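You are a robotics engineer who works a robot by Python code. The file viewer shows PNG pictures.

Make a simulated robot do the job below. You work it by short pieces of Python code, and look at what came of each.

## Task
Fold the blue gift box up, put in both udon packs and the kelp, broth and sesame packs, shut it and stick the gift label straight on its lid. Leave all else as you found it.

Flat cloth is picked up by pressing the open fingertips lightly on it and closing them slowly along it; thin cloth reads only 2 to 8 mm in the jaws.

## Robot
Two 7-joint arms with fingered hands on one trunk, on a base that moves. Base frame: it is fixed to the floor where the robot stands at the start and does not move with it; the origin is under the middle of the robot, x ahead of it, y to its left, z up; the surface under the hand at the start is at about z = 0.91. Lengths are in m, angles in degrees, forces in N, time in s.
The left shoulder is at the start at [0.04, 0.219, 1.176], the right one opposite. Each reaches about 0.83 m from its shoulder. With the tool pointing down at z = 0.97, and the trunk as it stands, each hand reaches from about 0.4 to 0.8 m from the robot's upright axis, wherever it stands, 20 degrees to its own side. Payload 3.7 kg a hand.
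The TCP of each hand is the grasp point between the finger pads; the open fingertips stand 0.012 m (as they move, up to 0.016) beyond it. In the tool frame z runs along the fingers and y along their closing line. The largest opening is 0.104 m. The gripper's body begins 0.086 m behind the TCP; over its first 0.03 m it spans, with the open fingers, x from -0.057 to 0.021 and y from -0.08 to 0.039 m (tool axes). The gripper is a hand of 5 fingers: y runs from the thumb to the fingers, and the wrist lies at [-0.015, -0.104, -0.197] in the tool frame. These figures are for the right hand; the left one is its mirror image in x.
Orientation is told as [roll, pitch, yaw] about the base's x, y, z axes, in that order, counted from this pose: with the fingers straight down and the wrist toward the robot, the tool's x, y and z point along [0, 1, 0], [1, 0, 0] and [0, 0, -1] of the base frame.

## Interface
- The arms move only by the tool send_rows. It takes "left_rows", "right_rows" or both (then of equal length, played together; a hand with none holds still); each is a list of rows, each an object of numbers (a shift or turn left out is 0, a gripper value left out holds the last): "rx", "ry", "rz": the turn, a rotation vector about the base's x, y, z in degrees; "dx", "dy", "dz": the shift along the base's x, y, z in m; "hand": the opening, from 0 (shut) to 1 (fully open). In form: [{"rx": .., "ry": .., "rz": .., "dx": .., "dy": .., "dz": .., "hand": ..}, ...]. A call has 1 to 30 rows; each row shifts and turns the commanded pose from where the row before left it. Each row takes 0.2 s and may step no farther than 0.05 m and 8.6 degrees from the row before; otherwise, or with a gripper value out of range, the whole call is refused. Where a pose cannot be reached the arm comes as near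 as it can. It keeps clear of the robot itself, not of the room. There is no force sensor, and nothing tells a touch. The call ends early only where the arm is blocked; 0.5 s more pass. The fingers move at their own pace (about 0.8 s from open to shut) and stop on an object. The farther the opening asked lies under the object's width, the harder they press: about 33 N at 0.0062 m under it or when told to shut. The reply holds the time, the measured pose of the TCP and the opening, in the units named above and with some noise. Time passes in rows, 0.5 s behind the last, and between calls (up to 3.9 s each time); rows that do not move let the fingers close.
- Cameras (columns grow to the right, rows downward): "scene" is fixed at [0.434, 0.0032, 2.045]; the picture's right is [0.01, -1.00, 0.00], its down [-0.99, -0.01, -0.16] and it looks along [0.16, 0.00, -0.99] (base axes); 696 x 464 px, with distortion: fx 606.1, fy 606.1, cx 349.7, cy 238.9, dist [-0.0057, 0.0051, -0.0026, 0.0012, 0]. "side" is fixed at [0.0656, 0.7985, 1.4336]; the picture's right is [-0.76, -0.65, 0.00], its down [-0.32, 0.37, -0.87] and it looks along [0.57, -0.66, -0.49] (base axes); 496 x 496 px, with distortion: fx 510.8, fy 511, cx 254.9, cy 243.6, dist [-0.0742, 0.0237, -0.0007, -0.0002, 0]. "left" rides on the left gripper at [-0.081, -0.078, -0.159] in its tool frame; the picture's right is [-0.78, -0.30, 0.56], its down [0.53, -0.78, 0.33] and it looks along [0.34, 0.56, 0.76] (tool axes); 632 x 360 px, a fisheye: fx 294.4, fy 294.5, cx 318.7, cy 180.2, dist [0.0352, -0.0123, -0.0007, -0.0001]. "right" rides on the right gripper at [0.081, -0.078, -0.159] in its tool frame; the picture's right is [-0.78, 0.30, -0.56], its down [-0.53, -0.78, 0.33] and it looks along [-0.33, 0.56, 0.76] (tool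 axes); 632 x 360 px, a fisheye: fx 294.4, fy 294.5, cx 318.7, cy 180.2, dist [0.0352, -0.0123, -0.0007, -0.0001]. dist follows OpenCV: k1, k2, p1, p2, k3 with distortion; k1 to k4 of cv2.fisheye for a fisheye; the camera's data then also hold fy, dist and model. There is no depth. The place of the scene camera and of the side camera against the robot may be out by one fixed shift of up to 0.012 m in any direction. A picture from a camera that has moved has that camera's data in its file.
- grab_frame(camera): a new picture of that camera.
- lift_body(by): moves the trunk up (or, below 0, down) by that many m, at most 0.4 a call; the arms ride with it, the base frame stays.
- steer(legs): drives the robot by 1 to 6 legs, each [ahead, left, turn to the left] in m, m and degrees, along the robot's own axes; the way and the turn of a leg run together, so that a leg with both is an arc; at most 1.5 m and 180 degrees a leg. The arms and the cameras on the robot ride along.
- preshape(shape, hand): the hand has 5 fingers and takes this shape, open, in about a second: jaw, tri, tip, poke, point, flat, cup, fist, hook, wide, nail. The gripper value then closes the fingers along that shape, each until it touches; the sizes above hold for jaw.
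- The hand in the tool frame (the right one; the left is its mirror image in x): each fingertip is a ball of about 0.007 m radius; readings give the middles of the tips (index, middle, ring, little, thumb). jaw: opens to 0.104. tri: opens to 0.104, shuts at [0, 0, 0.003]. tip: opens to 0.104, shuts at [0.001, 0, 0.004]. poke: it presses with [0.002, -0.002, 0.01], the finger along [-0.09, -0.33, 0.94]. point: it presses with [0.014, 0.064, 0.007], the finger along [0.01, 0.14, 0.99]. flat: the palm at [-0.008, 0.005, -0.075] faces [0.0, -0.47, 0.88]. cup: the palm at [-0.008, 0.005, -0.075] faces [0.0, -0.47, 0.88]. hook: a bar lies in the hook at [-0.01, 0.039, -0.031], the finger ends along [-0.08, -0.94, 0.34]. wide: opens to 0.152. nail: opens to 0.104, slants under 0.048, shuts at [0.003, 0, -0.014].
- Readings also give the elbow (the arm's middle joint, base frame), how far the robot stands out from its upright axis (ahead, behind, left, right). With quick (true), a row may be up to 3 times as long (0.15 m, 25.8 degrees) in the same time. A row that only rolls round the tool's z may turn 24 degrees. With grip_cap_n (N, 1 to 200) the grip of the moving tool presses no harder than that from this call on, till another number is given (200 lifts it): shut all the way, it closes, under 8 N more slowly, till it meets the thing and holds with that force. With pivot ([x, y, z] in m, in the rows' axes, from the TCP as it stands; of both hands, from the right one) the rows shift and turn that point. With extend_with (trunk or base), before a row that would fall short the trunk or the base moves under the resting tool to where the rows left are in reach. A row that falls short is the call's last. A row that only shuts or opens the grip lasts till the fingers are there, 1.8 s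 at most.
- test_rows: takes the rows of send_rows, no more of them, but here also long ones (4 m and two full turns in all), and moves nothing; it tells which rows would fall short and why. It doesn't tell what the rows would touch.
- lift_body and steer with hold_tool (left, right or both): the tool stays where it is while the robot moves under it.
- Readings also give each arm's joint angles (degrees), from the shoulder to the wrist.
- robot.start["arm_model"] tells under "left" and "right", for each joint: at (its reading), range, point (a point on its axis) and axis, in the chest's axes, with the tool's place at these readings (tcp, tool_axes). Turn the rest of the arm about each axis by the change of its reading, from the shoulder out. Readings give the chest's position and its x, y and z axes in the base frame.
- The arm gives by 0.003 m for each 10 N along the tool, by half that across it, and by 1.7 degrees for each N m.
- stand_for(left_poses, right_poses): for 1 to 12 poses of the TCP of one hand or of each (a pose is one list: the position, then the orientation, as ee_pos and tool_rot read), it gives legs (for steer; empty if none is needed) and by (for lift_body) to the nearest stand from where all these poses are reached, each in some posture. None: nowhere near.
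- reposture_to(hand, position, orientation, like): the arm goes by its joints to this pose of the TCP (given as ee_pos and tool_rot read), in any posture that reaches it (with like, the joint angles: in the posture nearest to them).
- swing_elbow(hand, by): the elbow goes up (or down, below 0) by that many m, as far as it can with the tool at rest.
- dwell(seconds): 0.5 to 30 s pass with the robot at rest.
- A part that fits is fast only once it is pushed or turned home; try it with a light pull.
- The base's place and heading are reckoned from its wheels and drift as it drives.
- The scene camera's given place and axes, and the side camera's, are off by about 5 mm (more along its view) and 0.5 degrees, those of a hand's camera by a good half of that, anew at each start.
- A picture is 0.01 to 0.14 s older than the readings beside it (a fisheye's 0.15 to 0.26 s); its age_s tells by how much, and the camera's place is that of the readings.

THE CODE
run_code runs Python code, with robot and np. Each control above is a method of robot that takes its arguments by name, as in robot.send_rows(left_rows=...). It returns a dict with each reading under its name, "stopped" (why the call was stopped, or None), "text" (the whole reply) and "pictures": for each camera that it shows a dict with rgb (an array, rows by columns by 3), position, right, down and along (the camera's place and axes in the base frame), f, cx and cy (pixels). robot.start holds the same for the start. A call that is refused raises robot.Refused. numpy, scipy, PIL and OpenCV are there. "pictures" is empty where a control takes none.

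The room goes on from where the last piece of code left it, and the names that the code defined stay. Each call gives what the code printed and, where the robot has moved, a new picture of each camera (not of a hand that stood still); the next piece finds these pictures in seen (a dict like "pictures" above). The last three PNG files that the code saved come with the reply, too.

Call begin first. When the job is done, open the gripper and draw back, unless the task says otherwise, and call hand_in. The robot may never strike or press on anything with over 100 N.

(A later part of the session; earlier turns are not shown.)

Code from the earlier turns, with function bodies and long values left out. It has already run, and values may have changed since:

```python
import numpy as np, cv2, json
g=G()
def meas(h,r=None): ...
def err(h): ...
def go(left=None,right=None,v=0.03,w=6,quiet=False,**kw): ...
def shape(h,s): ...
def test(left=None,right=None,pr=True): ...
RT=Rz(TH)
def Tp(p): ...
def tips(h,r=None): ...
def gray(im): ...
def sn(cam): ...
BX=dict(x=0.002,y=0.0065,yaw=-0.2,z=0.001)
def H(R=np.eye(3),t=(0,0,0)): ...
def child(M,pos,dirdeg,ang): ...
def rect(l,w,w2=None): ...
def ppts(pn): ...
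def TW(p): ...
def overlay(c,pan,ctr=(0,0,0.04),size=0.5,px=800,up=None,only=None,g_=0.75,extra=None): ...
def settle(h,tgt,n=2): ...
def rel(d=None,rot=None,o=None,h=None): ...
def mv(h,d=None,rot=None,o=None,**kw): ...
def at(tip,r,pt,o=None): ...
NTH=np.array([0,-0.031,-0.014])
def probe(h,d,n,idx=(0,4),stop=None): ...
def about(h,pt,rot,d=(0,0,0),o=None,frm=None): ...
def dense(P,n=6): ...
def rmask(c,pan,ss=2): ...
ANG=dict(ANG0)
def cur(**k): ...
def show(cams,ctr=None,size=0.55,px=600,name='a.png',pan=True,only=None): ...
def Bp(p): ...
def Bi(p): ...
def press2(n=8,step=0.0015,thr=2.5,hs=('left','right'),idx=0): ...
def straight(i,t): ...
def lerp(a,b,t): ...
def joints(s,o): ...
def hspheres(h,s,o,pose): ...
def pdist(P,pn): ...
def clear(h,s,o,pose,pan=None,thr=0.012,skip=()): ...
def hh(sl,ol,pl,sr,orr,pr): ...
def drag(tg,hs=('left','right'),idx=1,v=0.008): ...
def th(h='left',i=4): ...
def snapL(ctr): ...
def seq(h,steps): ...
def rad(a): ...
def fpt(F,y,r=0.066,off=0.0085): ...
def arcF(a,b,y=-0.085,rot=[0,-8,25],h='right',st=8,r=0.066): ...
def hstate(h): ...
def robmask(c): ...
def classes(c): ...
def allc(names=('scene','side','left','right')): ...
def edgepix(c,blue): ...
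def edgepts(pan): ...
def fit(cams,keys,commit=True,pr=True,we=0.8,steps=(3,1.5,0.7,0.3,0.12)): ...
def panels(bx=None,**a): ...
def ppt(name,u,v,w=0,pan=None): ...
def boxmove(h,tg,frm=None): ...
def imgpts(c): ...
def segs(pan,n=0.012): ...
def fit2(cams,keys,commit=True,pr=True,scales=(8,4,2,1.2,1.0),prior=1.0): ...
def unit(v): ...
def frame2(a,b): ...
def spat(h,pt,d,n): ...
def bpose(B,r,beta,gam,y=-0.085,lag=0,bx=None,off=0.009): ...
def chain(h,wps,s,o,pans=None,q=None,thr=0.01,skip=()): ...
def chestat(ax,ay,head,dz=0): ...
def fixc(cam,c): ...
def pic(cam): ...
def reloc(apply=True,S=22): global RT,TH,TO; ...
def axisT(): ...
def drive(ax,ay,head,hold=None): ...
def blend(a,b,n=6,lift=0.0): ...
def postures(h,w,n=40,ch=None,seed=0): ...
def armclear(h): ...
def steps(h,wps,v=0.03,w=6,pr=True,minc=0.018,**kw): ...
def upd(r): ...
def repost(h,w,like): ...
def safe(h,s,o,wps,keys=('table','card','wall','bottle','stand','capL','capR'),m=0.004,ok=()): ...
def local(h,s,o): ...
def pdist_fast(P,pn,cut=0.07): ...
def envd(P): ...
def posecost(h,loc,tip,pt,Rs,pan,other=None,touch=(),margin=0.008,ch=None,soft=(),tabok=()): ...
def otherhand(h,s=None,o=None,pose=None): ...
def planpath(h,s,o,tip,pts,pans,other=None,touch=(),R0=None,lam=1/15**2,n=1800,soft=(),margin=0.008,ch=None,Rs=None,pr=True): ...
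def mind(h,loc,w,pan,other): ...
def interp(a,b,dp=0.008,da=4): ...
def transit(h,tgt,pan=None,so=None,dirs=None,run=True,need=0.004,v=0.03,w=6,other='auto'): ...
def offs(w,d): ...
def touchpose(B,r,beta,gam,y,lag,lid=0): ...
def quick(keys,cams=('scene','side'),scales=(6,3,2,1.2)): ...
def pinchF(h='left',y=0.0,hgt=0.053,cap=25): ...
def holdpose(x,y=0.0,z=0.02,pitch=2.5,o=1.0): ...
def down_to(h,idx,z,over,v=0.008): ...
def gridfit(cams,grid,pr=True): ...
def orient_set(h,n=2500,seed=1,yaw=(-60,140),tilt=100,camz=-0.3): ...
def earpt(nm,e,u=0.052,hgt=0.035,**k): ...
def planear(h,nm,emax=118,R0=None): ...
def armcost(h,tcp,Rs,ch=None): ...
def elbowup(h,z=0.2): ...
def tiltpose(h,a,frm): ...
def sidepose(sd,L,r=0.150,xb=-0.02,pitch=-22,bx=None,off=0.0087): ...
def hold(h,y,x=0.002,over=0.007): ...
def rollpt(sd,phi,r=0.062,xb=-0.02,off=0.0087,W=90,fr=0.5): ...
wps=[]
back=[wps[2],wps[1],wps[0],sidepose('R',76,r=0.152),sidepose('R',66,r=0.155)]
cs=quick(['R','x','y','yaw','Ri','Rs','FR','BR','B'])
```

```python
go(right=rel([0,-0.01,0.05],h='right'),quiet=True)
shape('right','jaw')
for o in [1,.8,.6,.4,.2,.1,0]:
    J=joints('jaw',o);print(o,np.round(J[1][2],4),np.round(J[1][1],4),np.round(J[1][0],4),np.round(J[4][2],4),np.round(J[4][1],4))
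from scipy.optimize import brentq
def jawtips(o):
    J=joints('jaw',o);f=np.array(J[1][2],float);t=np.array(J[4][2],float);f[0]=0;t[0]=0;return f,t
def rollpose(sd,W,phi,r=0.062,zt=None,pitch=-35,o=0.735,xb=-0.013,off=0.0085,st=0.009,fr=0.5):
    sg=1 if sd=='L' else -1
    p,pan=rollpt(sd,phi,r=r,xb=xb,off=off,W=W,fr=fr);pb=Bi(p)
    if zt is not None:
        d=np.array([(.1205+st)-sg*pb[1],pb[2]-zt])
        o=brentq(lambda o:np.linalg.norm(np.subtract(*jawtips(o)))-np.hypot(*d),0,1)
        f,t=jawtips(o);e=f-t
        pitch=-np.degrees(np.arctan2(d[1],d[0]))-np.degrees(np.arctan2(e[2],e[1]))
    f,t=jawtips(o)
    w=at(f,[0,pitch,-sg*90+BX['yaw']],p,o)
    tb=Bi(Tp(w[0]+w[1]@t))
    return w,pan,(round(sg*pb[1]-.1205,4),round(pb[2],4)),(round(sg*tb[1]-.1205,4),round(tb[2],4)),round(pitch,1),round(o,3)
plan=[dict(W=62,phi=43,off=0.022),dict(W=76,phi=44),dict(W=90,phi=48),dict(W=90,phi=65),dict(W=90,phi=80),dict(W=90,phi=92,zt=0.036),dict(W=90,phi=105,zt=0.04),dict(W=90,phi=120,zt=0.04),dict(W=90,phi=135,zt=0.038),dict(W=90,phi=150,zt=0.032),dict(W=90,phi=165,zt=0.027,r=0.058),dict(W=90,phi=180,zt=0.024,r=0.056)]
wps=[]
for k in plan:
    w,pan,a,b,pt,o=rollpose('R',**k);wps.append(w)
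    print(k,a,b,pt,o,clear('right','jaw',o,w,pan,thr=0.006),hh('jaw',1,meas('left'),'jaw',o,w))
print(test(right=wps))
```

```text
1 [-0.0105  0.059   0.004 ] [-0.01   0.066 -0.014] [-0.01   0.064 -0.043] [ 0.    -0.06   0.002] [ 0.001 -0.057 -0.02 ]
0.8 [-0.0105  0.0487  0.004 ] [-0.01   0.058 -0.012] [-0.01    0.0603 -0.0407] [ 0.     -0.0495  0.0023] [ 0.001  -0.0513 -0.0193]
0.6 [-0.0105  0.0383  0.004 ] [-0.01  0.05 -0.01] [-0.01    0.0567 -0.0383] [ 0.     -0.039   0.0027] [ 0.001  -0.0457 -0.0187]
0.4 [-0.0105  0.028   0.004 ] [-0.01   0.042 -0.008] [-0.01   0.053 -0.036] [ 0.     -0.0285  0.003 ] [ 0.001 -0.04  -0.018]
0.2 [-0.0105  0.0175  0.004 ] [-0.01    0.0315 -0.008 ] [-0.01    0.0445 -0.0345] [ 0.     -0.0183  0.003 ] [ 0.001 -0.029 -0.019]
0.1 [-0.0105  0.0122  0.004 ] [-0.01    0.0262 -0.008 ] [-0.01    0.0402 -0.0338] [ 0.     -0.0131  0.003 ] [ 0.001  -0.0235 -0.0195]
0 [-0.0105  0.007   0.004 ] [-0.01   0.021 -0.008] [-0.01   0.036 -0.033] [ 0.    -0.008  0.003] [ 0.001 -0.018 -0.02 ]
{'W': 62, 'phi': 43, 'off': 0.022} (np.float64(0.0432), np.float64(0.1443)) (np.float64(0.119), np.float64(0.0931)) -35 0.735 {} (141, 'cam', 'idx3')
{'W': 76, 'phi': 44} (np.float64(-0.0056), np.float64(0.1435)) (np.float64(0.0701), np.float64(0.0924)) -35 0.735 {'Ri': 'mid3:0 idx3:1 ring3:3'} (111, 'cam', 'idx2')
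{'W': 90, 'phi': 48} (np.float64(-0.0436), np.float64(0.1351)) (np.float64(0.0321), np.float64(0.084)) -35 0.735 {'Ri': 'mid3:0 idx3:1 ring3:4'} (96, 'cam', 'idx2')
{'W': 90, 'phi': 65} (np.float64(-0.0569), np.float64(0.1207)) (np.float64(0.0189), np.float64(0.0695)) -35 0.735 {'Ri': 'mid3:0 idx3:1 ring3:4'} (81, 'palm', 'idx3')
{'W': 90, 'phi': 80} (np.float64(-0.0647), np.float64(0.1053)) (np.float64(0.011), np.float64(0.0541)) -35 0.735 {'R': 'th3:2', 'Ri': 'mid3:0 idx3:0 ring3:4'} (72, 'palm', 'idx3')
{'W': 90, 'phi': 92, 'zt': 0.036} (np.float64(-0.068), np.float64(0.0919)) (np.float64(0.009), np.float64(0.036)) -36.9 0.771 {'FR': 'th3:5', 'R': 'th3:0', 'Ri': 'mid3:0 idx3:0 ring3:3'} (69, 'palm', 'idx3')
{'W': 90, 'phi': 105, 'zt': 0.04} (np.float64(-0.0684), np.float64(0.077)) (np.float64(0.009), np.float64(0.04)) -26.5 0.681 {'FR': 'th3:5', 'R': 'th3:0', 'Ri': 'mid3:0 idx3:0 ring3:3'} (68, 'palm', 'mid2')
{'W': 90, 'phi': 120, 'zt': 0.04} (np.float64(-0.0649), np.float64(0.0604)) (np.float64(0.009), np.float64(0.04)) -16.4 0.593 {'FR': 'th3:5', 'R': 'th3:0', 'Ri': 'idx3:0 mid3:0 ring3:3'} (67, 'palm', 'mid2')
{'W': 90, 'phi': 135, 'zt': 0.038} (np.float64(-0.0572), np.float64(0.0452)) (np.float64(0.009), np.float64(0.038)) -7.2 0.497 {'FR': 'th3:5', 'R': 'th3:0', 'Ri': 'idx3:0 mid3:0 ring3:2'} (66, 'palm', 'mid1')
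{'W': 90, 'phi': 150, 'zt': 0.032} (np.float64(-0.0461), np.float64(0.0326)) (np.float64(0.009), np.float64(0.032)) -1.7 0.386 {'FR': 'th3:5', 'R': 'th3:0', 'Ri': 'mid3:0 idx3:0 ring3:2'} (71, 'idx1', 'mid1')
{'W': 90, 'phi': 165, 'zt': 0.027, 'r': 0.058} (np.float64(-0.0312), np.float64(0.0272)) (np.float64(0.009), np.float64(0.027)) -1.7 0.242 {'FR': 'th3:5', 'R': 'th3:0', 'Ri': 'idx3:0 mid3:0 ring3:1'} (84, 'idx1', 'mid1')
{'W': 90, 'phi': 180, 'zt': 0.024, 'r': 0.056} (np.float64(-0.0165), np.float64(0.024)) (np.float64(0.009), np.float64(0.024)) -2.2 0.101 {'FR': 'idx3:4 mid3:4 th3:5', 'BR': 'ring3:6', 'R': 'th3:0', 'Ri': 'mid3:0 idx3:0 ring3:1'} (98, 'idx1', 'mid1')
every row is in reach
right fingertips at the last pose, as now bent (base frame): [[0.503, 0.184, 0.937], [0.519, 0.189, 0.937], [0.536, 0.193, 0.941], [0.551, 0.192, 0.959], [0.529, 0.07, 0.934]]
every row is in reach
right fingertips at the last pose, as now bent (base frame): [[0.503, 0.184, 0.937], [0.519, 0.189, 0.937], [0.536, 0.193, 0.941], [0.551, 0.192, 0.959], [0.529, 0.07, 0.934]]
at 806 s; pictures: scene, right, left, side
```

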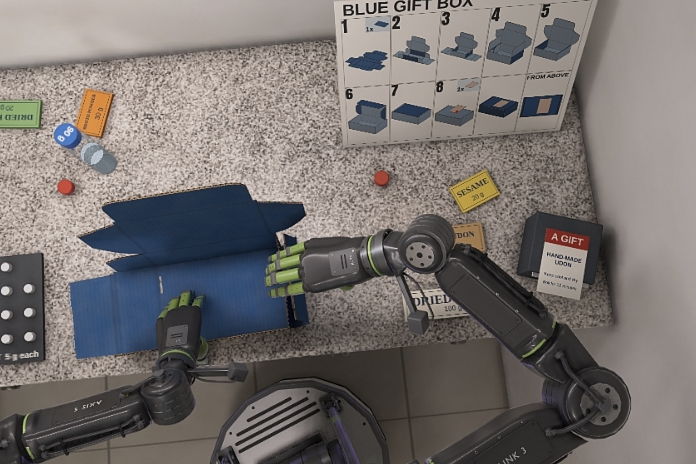

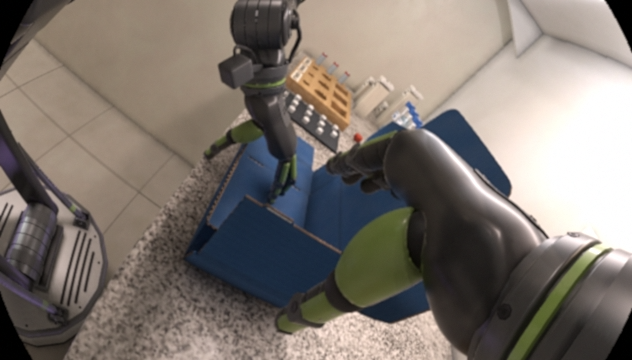

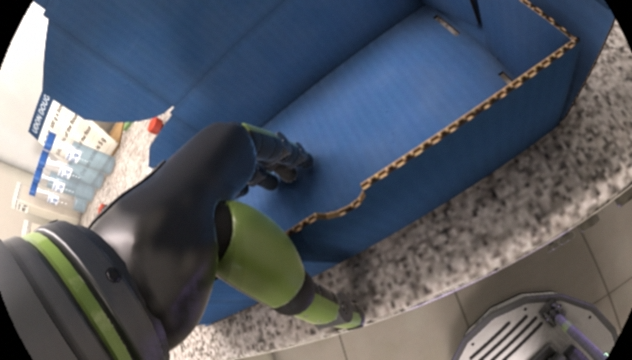

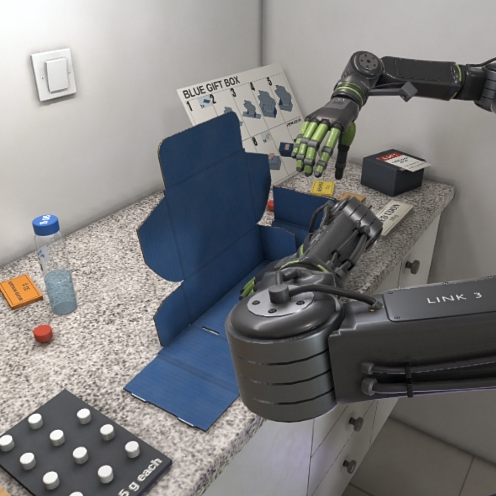

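```python
cs=quick(['R','x','y','yaw','Ri','Rs'])
w0=rollpose('R',W=ANG['R'],phi=ANG['Rs']+ANG['Ri'],off=0.022)[0]
print(clear('right','jaw',0.735,w0,cur(),thr=0.015))
up=offs(w0,[0,0,0.05])
steps('right',[up,w0],v=0.025)
print(np.round(g.last['right_fingertips'],4),g.last['right_gripper_width'])
cs=quick(['R','x','y','yaw','Ri','Rs'])
show(cs+[pic('right'),pic('left')],size=0.45)
```

```text
fit {'R': 62.5, 'x': -0.0888, 'y': 0.0153, 'yaw': 3.3, 'Ri': 22.1, 'Rs': 20.5} inl [0.64, 0.87]
{'Ri': 'mid3:14 idx3:14'}
[-28.  78.  32. 106. 147. -66. -75.] [-0.33 -0.51  0.25] (np.float64(0.199), np.float64(0.13)) [-0.8  0.2 -0.8] [-0.2 -0.2  0. ]
[-26.  76.  22. 104. 147. -64. -83.] [-0.33 -0.51  0.24] (np.float64(0.172), np.float64(0.132)) [ 0.6 -0.7  1.9] [-0.1  0.1 -0.1]
[[ 0.0063  0.0391  0.0053]
 [-0.0112  0.0437  0.0035]
 [-0.0274  0.0454  0.0001]
 [-0.0428  0.0469 -0.0146]
 [ 0.0002 -0.0382  0.0043]] 0.0746
fit {'R': 66.9, 'x': -0.089, 'y': 0.0152, 'yaw': 3.2, 'Ri': 61.9, 'Rs': -24.3} inl [0.7, 0.87]
at 815 s; pictures: scene, right, left, side, a.png
```

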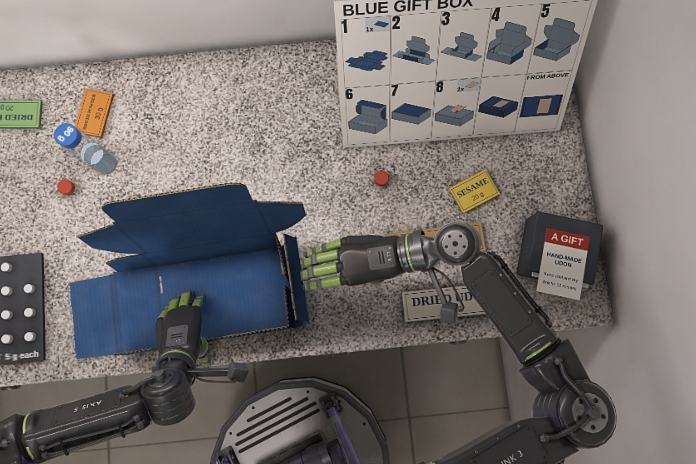

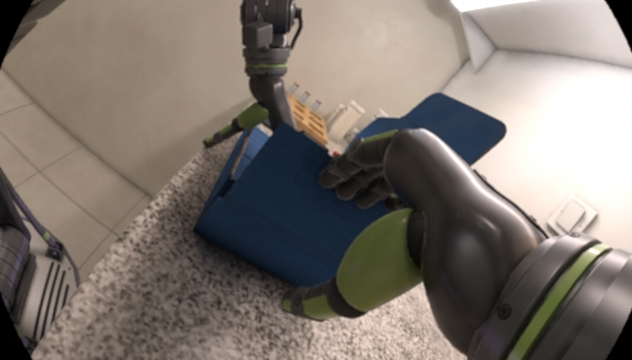

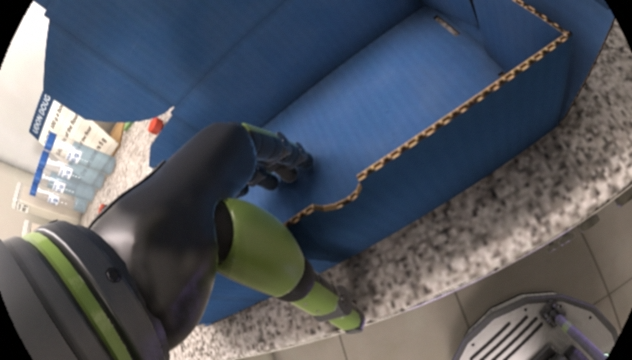

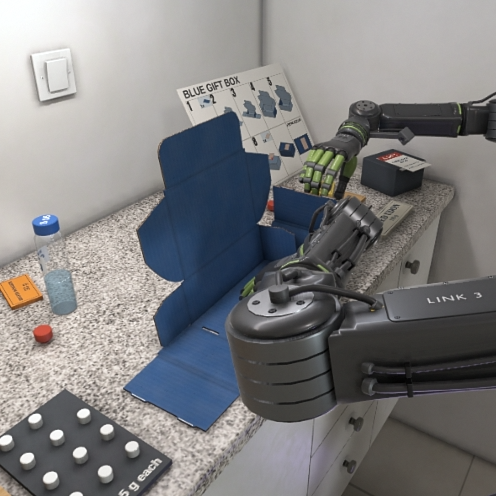

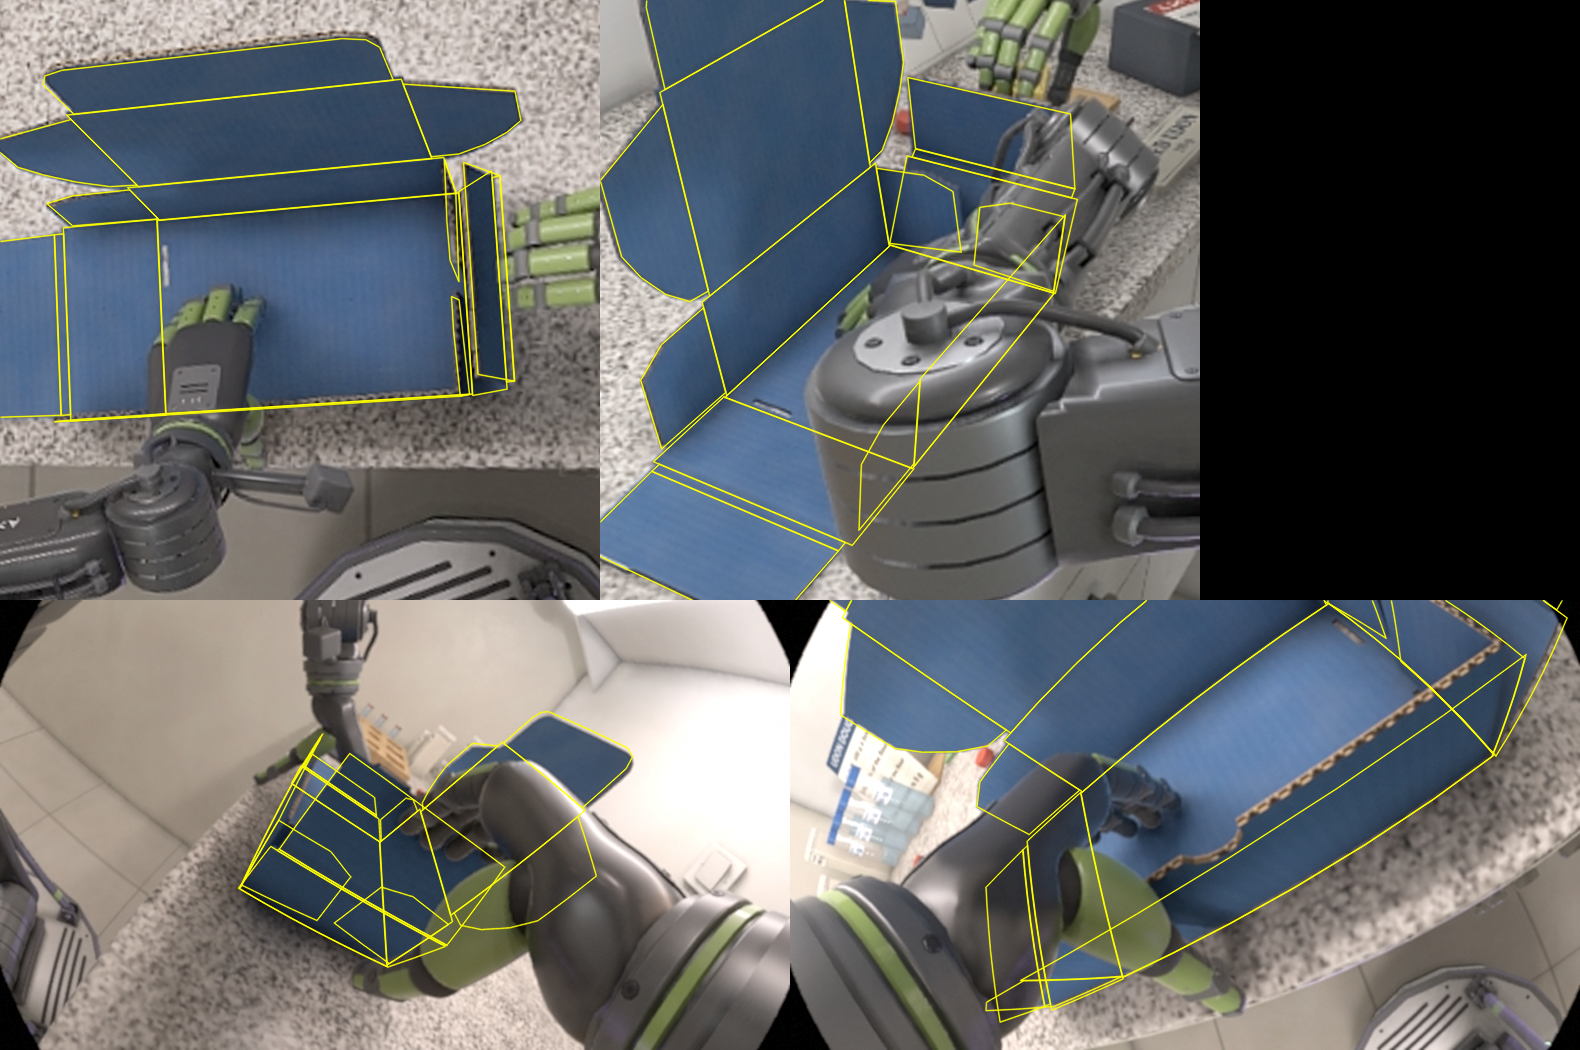

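```python
ANG.update(R=62.5,Rs=21,Ri=22)
fit2([pic('left')],['F'],scales=(10,6,3,2))
JT={}
for o in [0.85,0.735,0.6,0.5,0.4,0.3,0.2,0.1,0.0,0.2,0.4,0.6,0.735,0.85]:
    r=upd(robot.send_rows(right_rows=[dict(hand=o),dict(),dict()]))
    g.cmd_o=o
    t=np.array(r['right_fingertips']);print(o,r['right_gripper_width'],t[[0,1,2,4],1:].round(4).tolist());JT.setdefault(o,[]).append(t)
```

```text
fit {'F': 92.0} inl [0.4]
0.85 0.089 [[0.0509, 0.004], [0.0508, 0.0039], [0.0525, 0.0], [-0.0523, 0.0029]]
0.735 0.0758 [[0.0443, 0.0041], [0.0453, 0.0033], [0.0464, -0.0008], [-0.0449, 0.0036]]
0.6 0.0619 [[0.0379, 0.0044], [0.0377, 0.0037], [0.0388, -0.0002], [-0.0378, 0.0024]]
0.5 0.0521 [[0.0335, 0.0041], [0.0331, 0.004], [0.0339, 0.0002], [-0.0333, 0.003]]
0.4 0.0411 [[0.0276, 0.0038], [0.0276, 0.0033], [0.0282, 0.001], [-0.0282, 0.003]]
0.3 0.0314 [[0.0223, 0.0039], [0.0233, 0.0031], [0.0222, -0.0002], [-0.0228, 0.003]]
0.2 0.0197 [[0.0167, 0.0038], [0.0171, 0.0032], [0.0182, -0.0003], [-0.0172, 0.0031]]
0.1 0.0091 [[0.0126, 0.004], [0.0132, 0.0043], [0.0132, -0.0003], [-0.0133, 0.0029]]
0.0 0.0001 [[0.0061, 0.0038], [0.0025, 0.0034], [0.0042, 0.0014], [0.0023, -0.0002]]
0.2 0.019 [[0.0173, 0.0044], [0.0172, 0.0045], [0.0181, 0.0012], [-0.0179, 0.0024]]
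0.4 0.0402 [[0.0277, 0.0044], [0.0276, 0.0038], [0.0277, 0.001], [-0.0287, 0.0032]]
0.6 0.0624 [[0.0391, 0.0046], [0.0378, 0.0039], [0.0389, 0.0009], [-0.0389, 0.0031]]
0.735 0.0775 [[0.0459, 0.0032], [0.0452, 0.0039], [0.0456, 0.0012], [-0.046, 0.0026]]
0.85 0.0893 [[0.0515, 0.0041], [0.051, 0.0042], [0.0527, 0.0012], [-0.0517, 0.0031]]
at 838 s; pictures: scene, right, left, side
```

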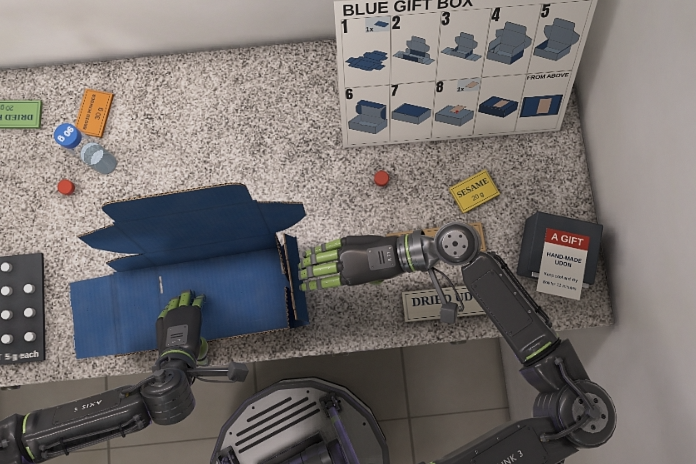

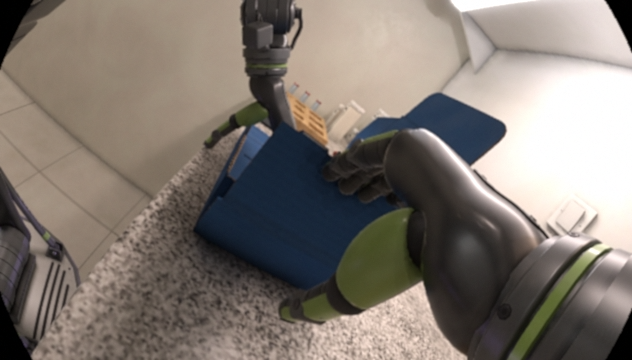

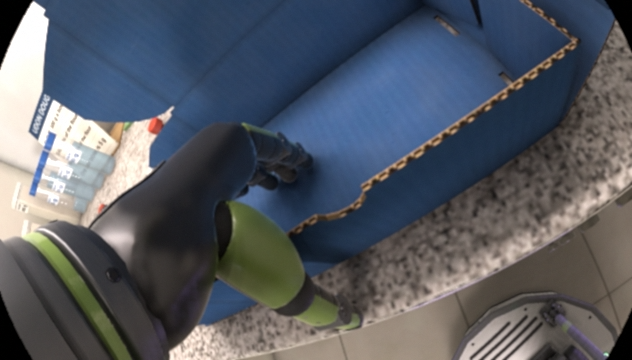

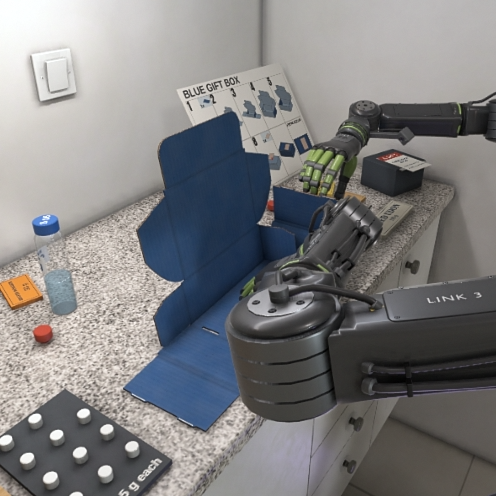

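```python
g.open['right']=0.85
print(np.round(g.last['left_fingertips'],4),g.last['left_gripper_width'],g.open)
print(Bi(tips('left')).round(4))
c=pic('left');fit2([c],['F','FR','BR'],scales=(6,3,2))
print(clear('left','jaw',1,meas('left'),cur(),thr=0.02), err('left'))
for i in range(4):
    r=upd(robot.dwell(seconds=0.7));print(np.round(r['left_fingertips'],3)[[0,1,4]].tolist(),r['left_gripper_width'])
show([c],px=1100)
```

```text
[[-0.0062  0.0589  0.0038]
 [ 0.0111  0.0596  0.0035]
 [ 0.0274  0.0589  0.0007]
 [ 0.0433  0.056  -0.0174]
 [-0.0002 -0.0578  0.0013]] 0.0934 {'left': 1.0, 'right': 0.85}
[[ 0.0031  0.0392  0.0113]
 [ 0.0037  0.0565  0.0117]
 [ 0.003   0.0728  0.0145]
 [ 0.0005  0.0886  0.0327]
 [-0.1136  0.0446  0.0171]]
fit {'F': 92.1, 'FR': 95.0, 'BR': 87.9} inl [0.31]
{'base': 'mid3:2 idx3:3 ring3:6', 'F': 'th1:6 th2:11', 'table': 'mid3:4 idx3:5 ring3:8'} (array([ 1.9743, -0.4093,  7.3627]), array([ 0.3622, -2.0682,  0.1938]))
[[-0.006, 0.059, 0.004], [0.011, 0.06, 0.004], [-0.001, -0.056, 0.001]] 0.0908
[[-0.006, 0.059, 0.004], [0.011, 0.06, 0.004], [-0.001, -0.056, 0.001]] 0.0908
[[-0.006, 0.059, 0.004], [0.011, 0.06, 0.004], [-0.001, -0.056, 0.001]] 0.0908
[[-0.006, 0.059, 0.004], [0.011, 0.06, 0.004], [-0.001, -0.061, 0.001]] 0.0993
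at 846 s; pictures: scene, left, side, a.png
```

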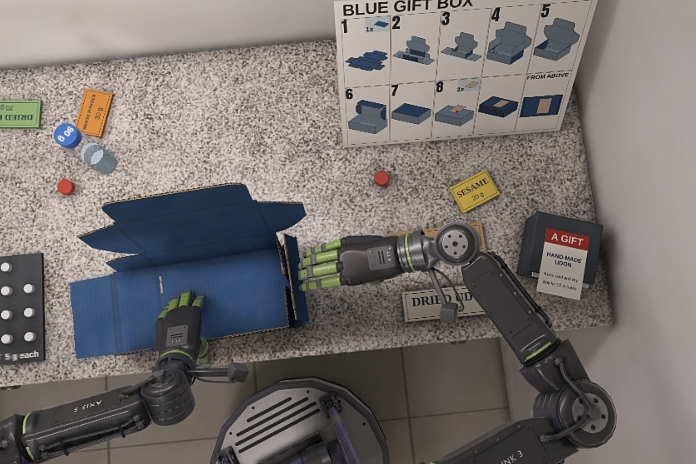

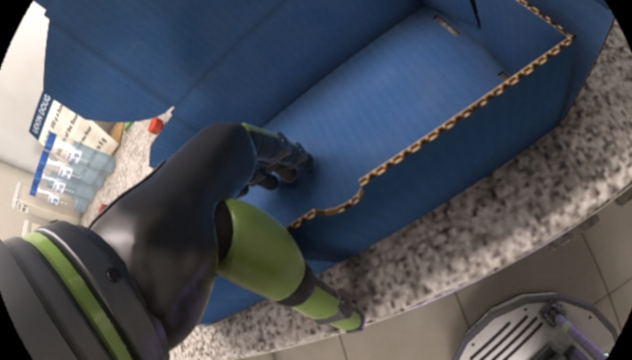

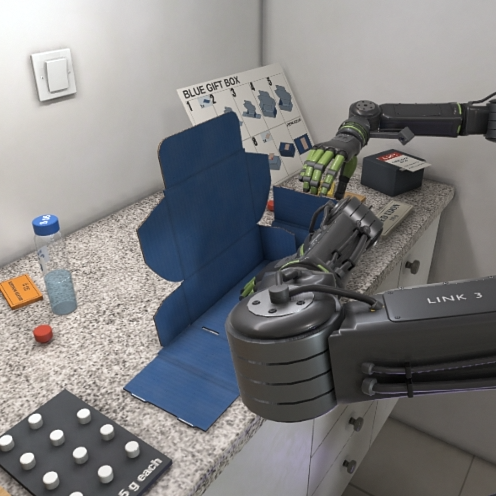

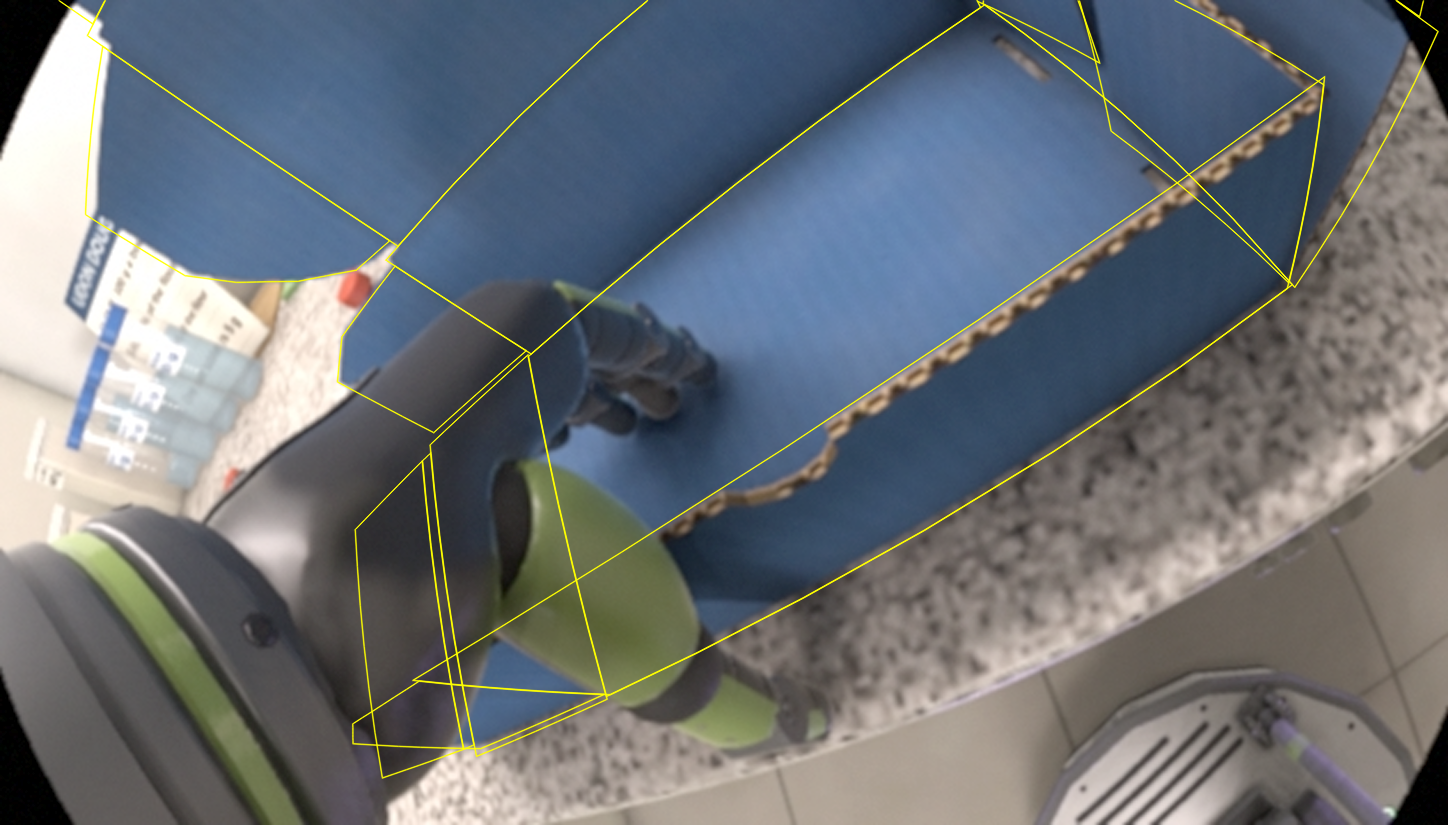

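```python
go(left=rel([0,0,0.016],h='left'),v=0.01,quiet=True)
L=at([0,0.0585,0.004],[0,3,BX['yaw']],Bp([-0.009,0.045,0.018]),1.0)
go(left=L,v=0.012,quiet=True);settle('left',L);g.ez['left']=(err('left')[0]@RT)[2]
down_to('left',1,0.0105,0.006)
print(Bi(tips('left')).round(4),g.last['left_gripper_width'],err('left'))
ANG['F']=89
cs=quick(['x','y','yaw','B'])
show([pic('left')],px=900)
```

```text
left down [-0.1017  0.0725  0.0121] [0.2 0.2 7.5]
[[-0.009   0.0403  0.0111]
 [-0.0094  0.058   0.0121]
 [-0.0091  0.0739  0.0142]
 [-0.0116  0.0897  0.0324]
 [-0.128   0.0459  0.016 ]] 0.1006 (array([0.1681, 0.2642, 7.5112]), array([ 0.3098, -1.7725,  0.2168]))
fit {'x': -0.0896, 'y': 0.015, 'yaw': 3.2, 'B': 80.4} inl [0.7, 0.89]
at 852 s; pictures: scene, left, side, a.png
```

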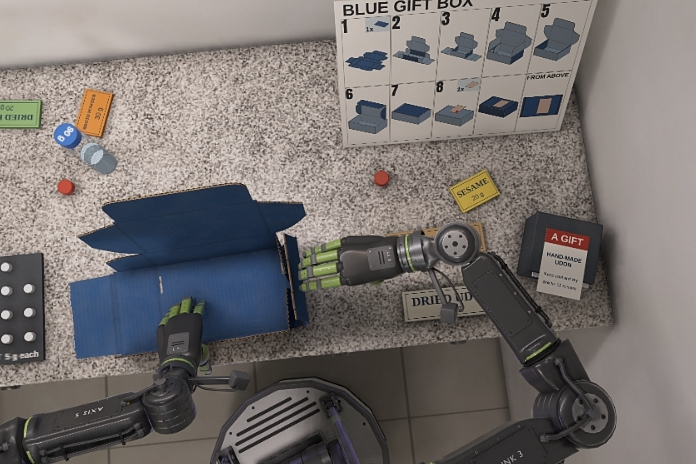

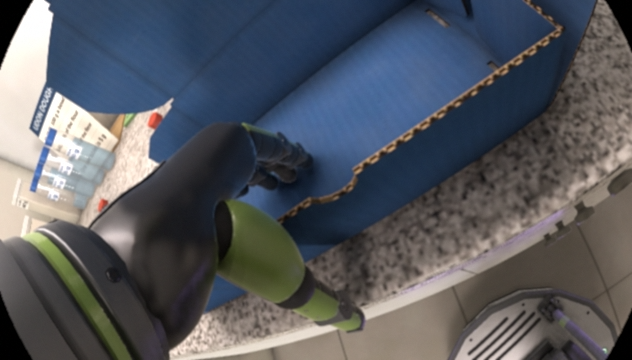

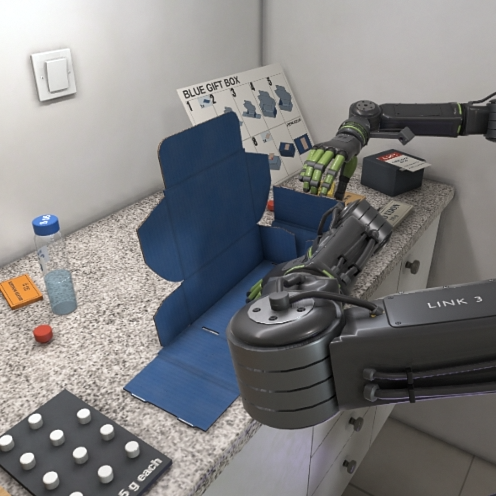

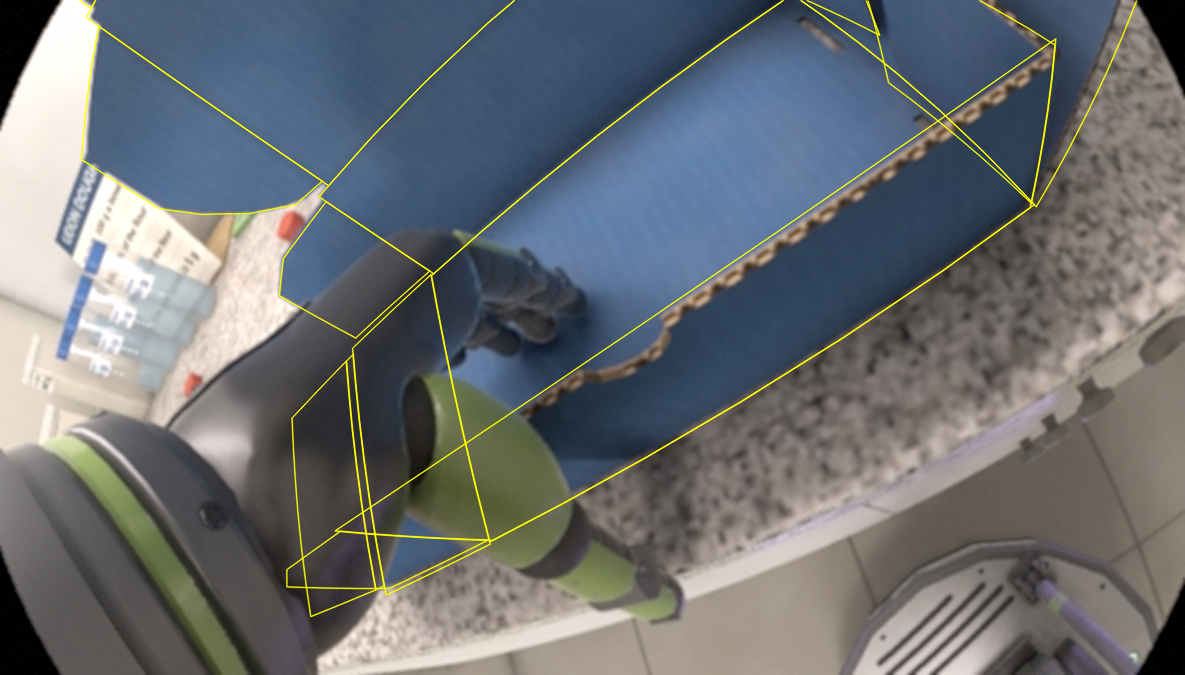

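```python
ANG['F']=87.5
def seto(h,o,n=2,**kw):
    r=upd(robot.send_rows(**{h+'_rows':[dict(hand=float(o))]+[dict()]*n},**kw));g.open[h]=o;return r
seto('right',0.735)
A=[rollpose('R',**k)[0] for k in plan[1:5]]
A=[(w[0],w[1],None) for w in A]
steps('right',A,v=0.015,w=5)
ANG.update(R=90,Rs=40,Ri=40)
cs=quick(['R','x','y','yaw','Ri','B'])
print(Bi(tips('right')).round(4))
show(cs+[pic('right'),pic('left')],size=0.4)
```

```text
[ -9.  75.   4. 108. 143. -57. -78.] [-0.31 -0.5   0.23] (np.float64(0.166), np.float64(0.142)) [-0.5  0.5  1.1] [-0.1  0.1  0. ]
[  4.  71.  -9. 111. 136. -53. -72.] [-0.29 -0.49  0.21] (np.float64(0.15), np.float64(0.157)) [-0.7  0.9  0.8] [-0.1  0.1  0. ]
[  7.  68. -13. 110. 133. -52. -71.] [-0.29 -0.48  0.19] (np.float64(0.135), np.float64(0.165)) [ 0.2 -0.3  1.1] [0. 0. 0.]
[  8.  67. -16. 110. 131. -50. -72.] [-0.29 -0.48  0.18] (np.float64(0.124), np.float64(0.169)) [-0.8  1.   1.6] [-0.   0.  -0.1]
fit {'R': 92.2, 'x': -0.0894, 'y': 0.015, 'yaw': 3.2, 'Ri': 36.0, 'B': 80.8} inl [0.68, 0.9]
[[-0.0195 -0.0555  0.1073]
 [-0.0025 -0.0535  0.1066]
 [ 0.0137 -0.0563  0.1098]
 [ 0.0297 -0.0634  0.1219]
 [-0.0151 -0.1292  0.0558]]
at 858 s; pictures: scene, right, side, a.png
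```

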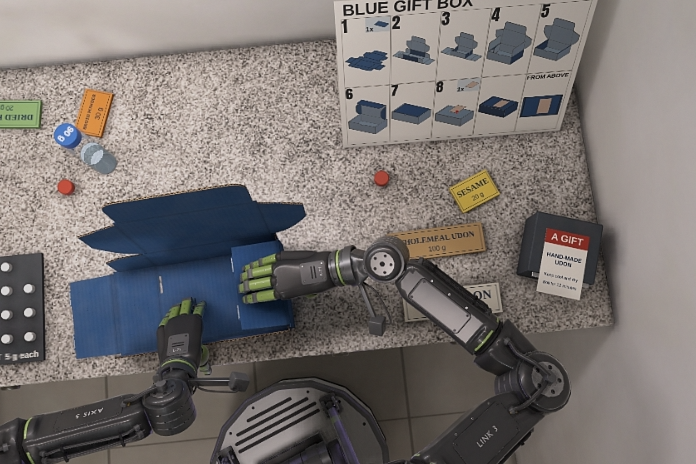

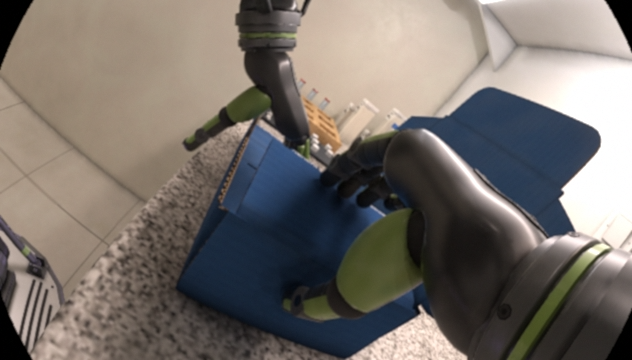

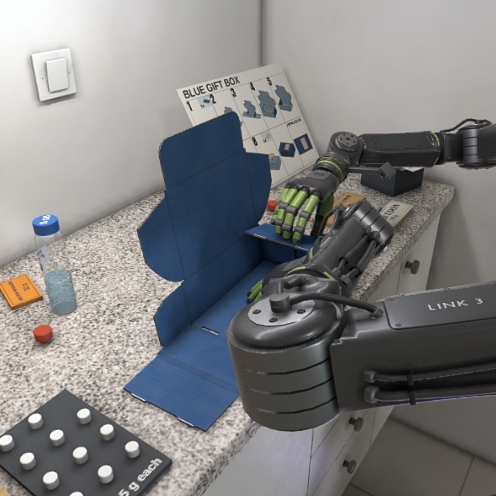

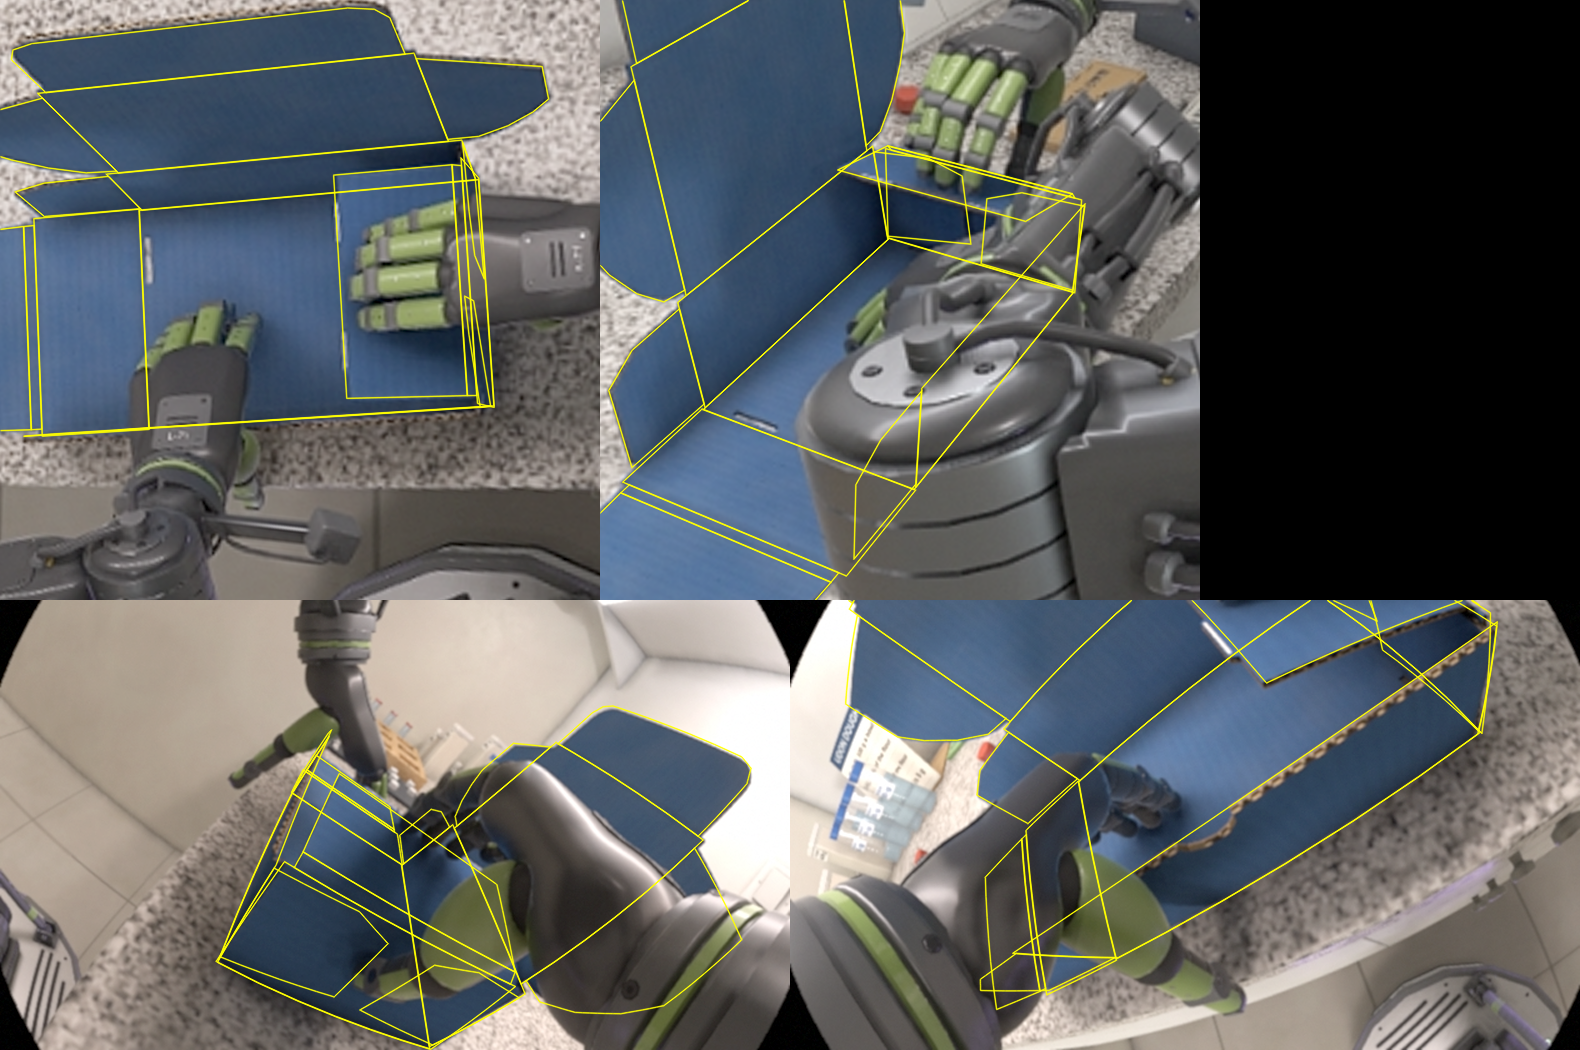

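```python
plan=[dict(W=91,phi=92,zt=0.043),dict(W=91,phi=105,zt=0.042),dict(W=91,phi=120,zt=0.04),dict(W=91,phi=135,zt=0.038)]
for k in plan:
    w,pan,a,b,pt,o=rollpose('R',**k)
    steps('right',[w],v=0.012,w=5,grip_cap_n=15)
    print(k['phi'],a,b,pt,o,Bi(tips('right'))[[0,1,4]].round(4).tolist(),g.last['right_gripper_width'])
ANG.update(R=90,Rs=67,Ri=67)
cs=allc(('scene','side','left'))
fit2(cs,['R','x','y','yaw','Ri','B'],scales=(6,3,2,1.2))
show(cs+[pic('right')],size=0.4)
```

```text
[ 11.  67. -19. 110. 128. -50. -70.] [-0.28 -0.47  0.18] (np.float64(0.122), np.float64(0.173)) [-0.3  0.   1.2] [0.3 0.1 0.1]
92 (np.float64(-0.0696), np.float64(0.0907)) (np.float64(0.009), np.float64(0.043)) -32.2 0.74 [[-0.0199, -0.0511, 0.0923], [-0.0019, -0.0499, 0.0916], [-0.0132, -0.129, 0.042]] 0.0765
[ 18.  68. -26. 112. 118. -51. -59.] [-0.27 -0.47  0.19] (np.float64(0.134), np.float64(0.176)) [-0.6  1.3  1.4] [0.3 0.2 0.1]
105 (np.float64(-0.0698), np.float64(0.0758)) (np.float64(0.009), np.float64(0.042)) -24.2 0.68 [[-0.02, -0.0514, 0.0766], [-0.002, -0.049, 0.078], [-0.0136, -0.1264, 0.0446]] 0.069
[ 27.  67. -32. 114. 106. -56. -48.] [-0.25 -0.46  0.2 ] (np.float64(0.136), np.float64(0.184)) [ 1.5 -1.2  3.4] [-0.1 -0.1 -0. ]
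120 (np.float64(-0.0659), np.float64(0.0592)) (np.float64(0.009), np.float64(0.04)) -15.4 0.6 [[-0.0173, -0.0573, 0.0616], [-0.0006, -0.0569, 0.0619], [-0.0116, -0.1282, 0.0436]] 0.0577
[ 34.  65. -37. 114.  96. -63. -39.] [-0.24 -0.45  0.2 ] (np.float64(0.131), np.float64(0.198)) [ 1.6 -0.6  0.2] [-0.2 -0.1 -0.1]
135 (np.float64(-0.058), np.float64(0.0442)) (np.float64(0.009), np.float64(0.038)) -6.3 0.504 [[-0.0174, -0.0651, 0.0438], [-0.0004, -0.0637, 0.044], [-0.0105, -0.1272, 0.0384]] 0.0496
fit {'R': 93.5, 'x': -0.089, 'y': 0.0153, 'yaw': 3.2, 'Ri': 63.0, 'B': 82.5} inl [0.68, 0.84, 0.53]
at 862 s; pictures: scene, right, side, a.png
```

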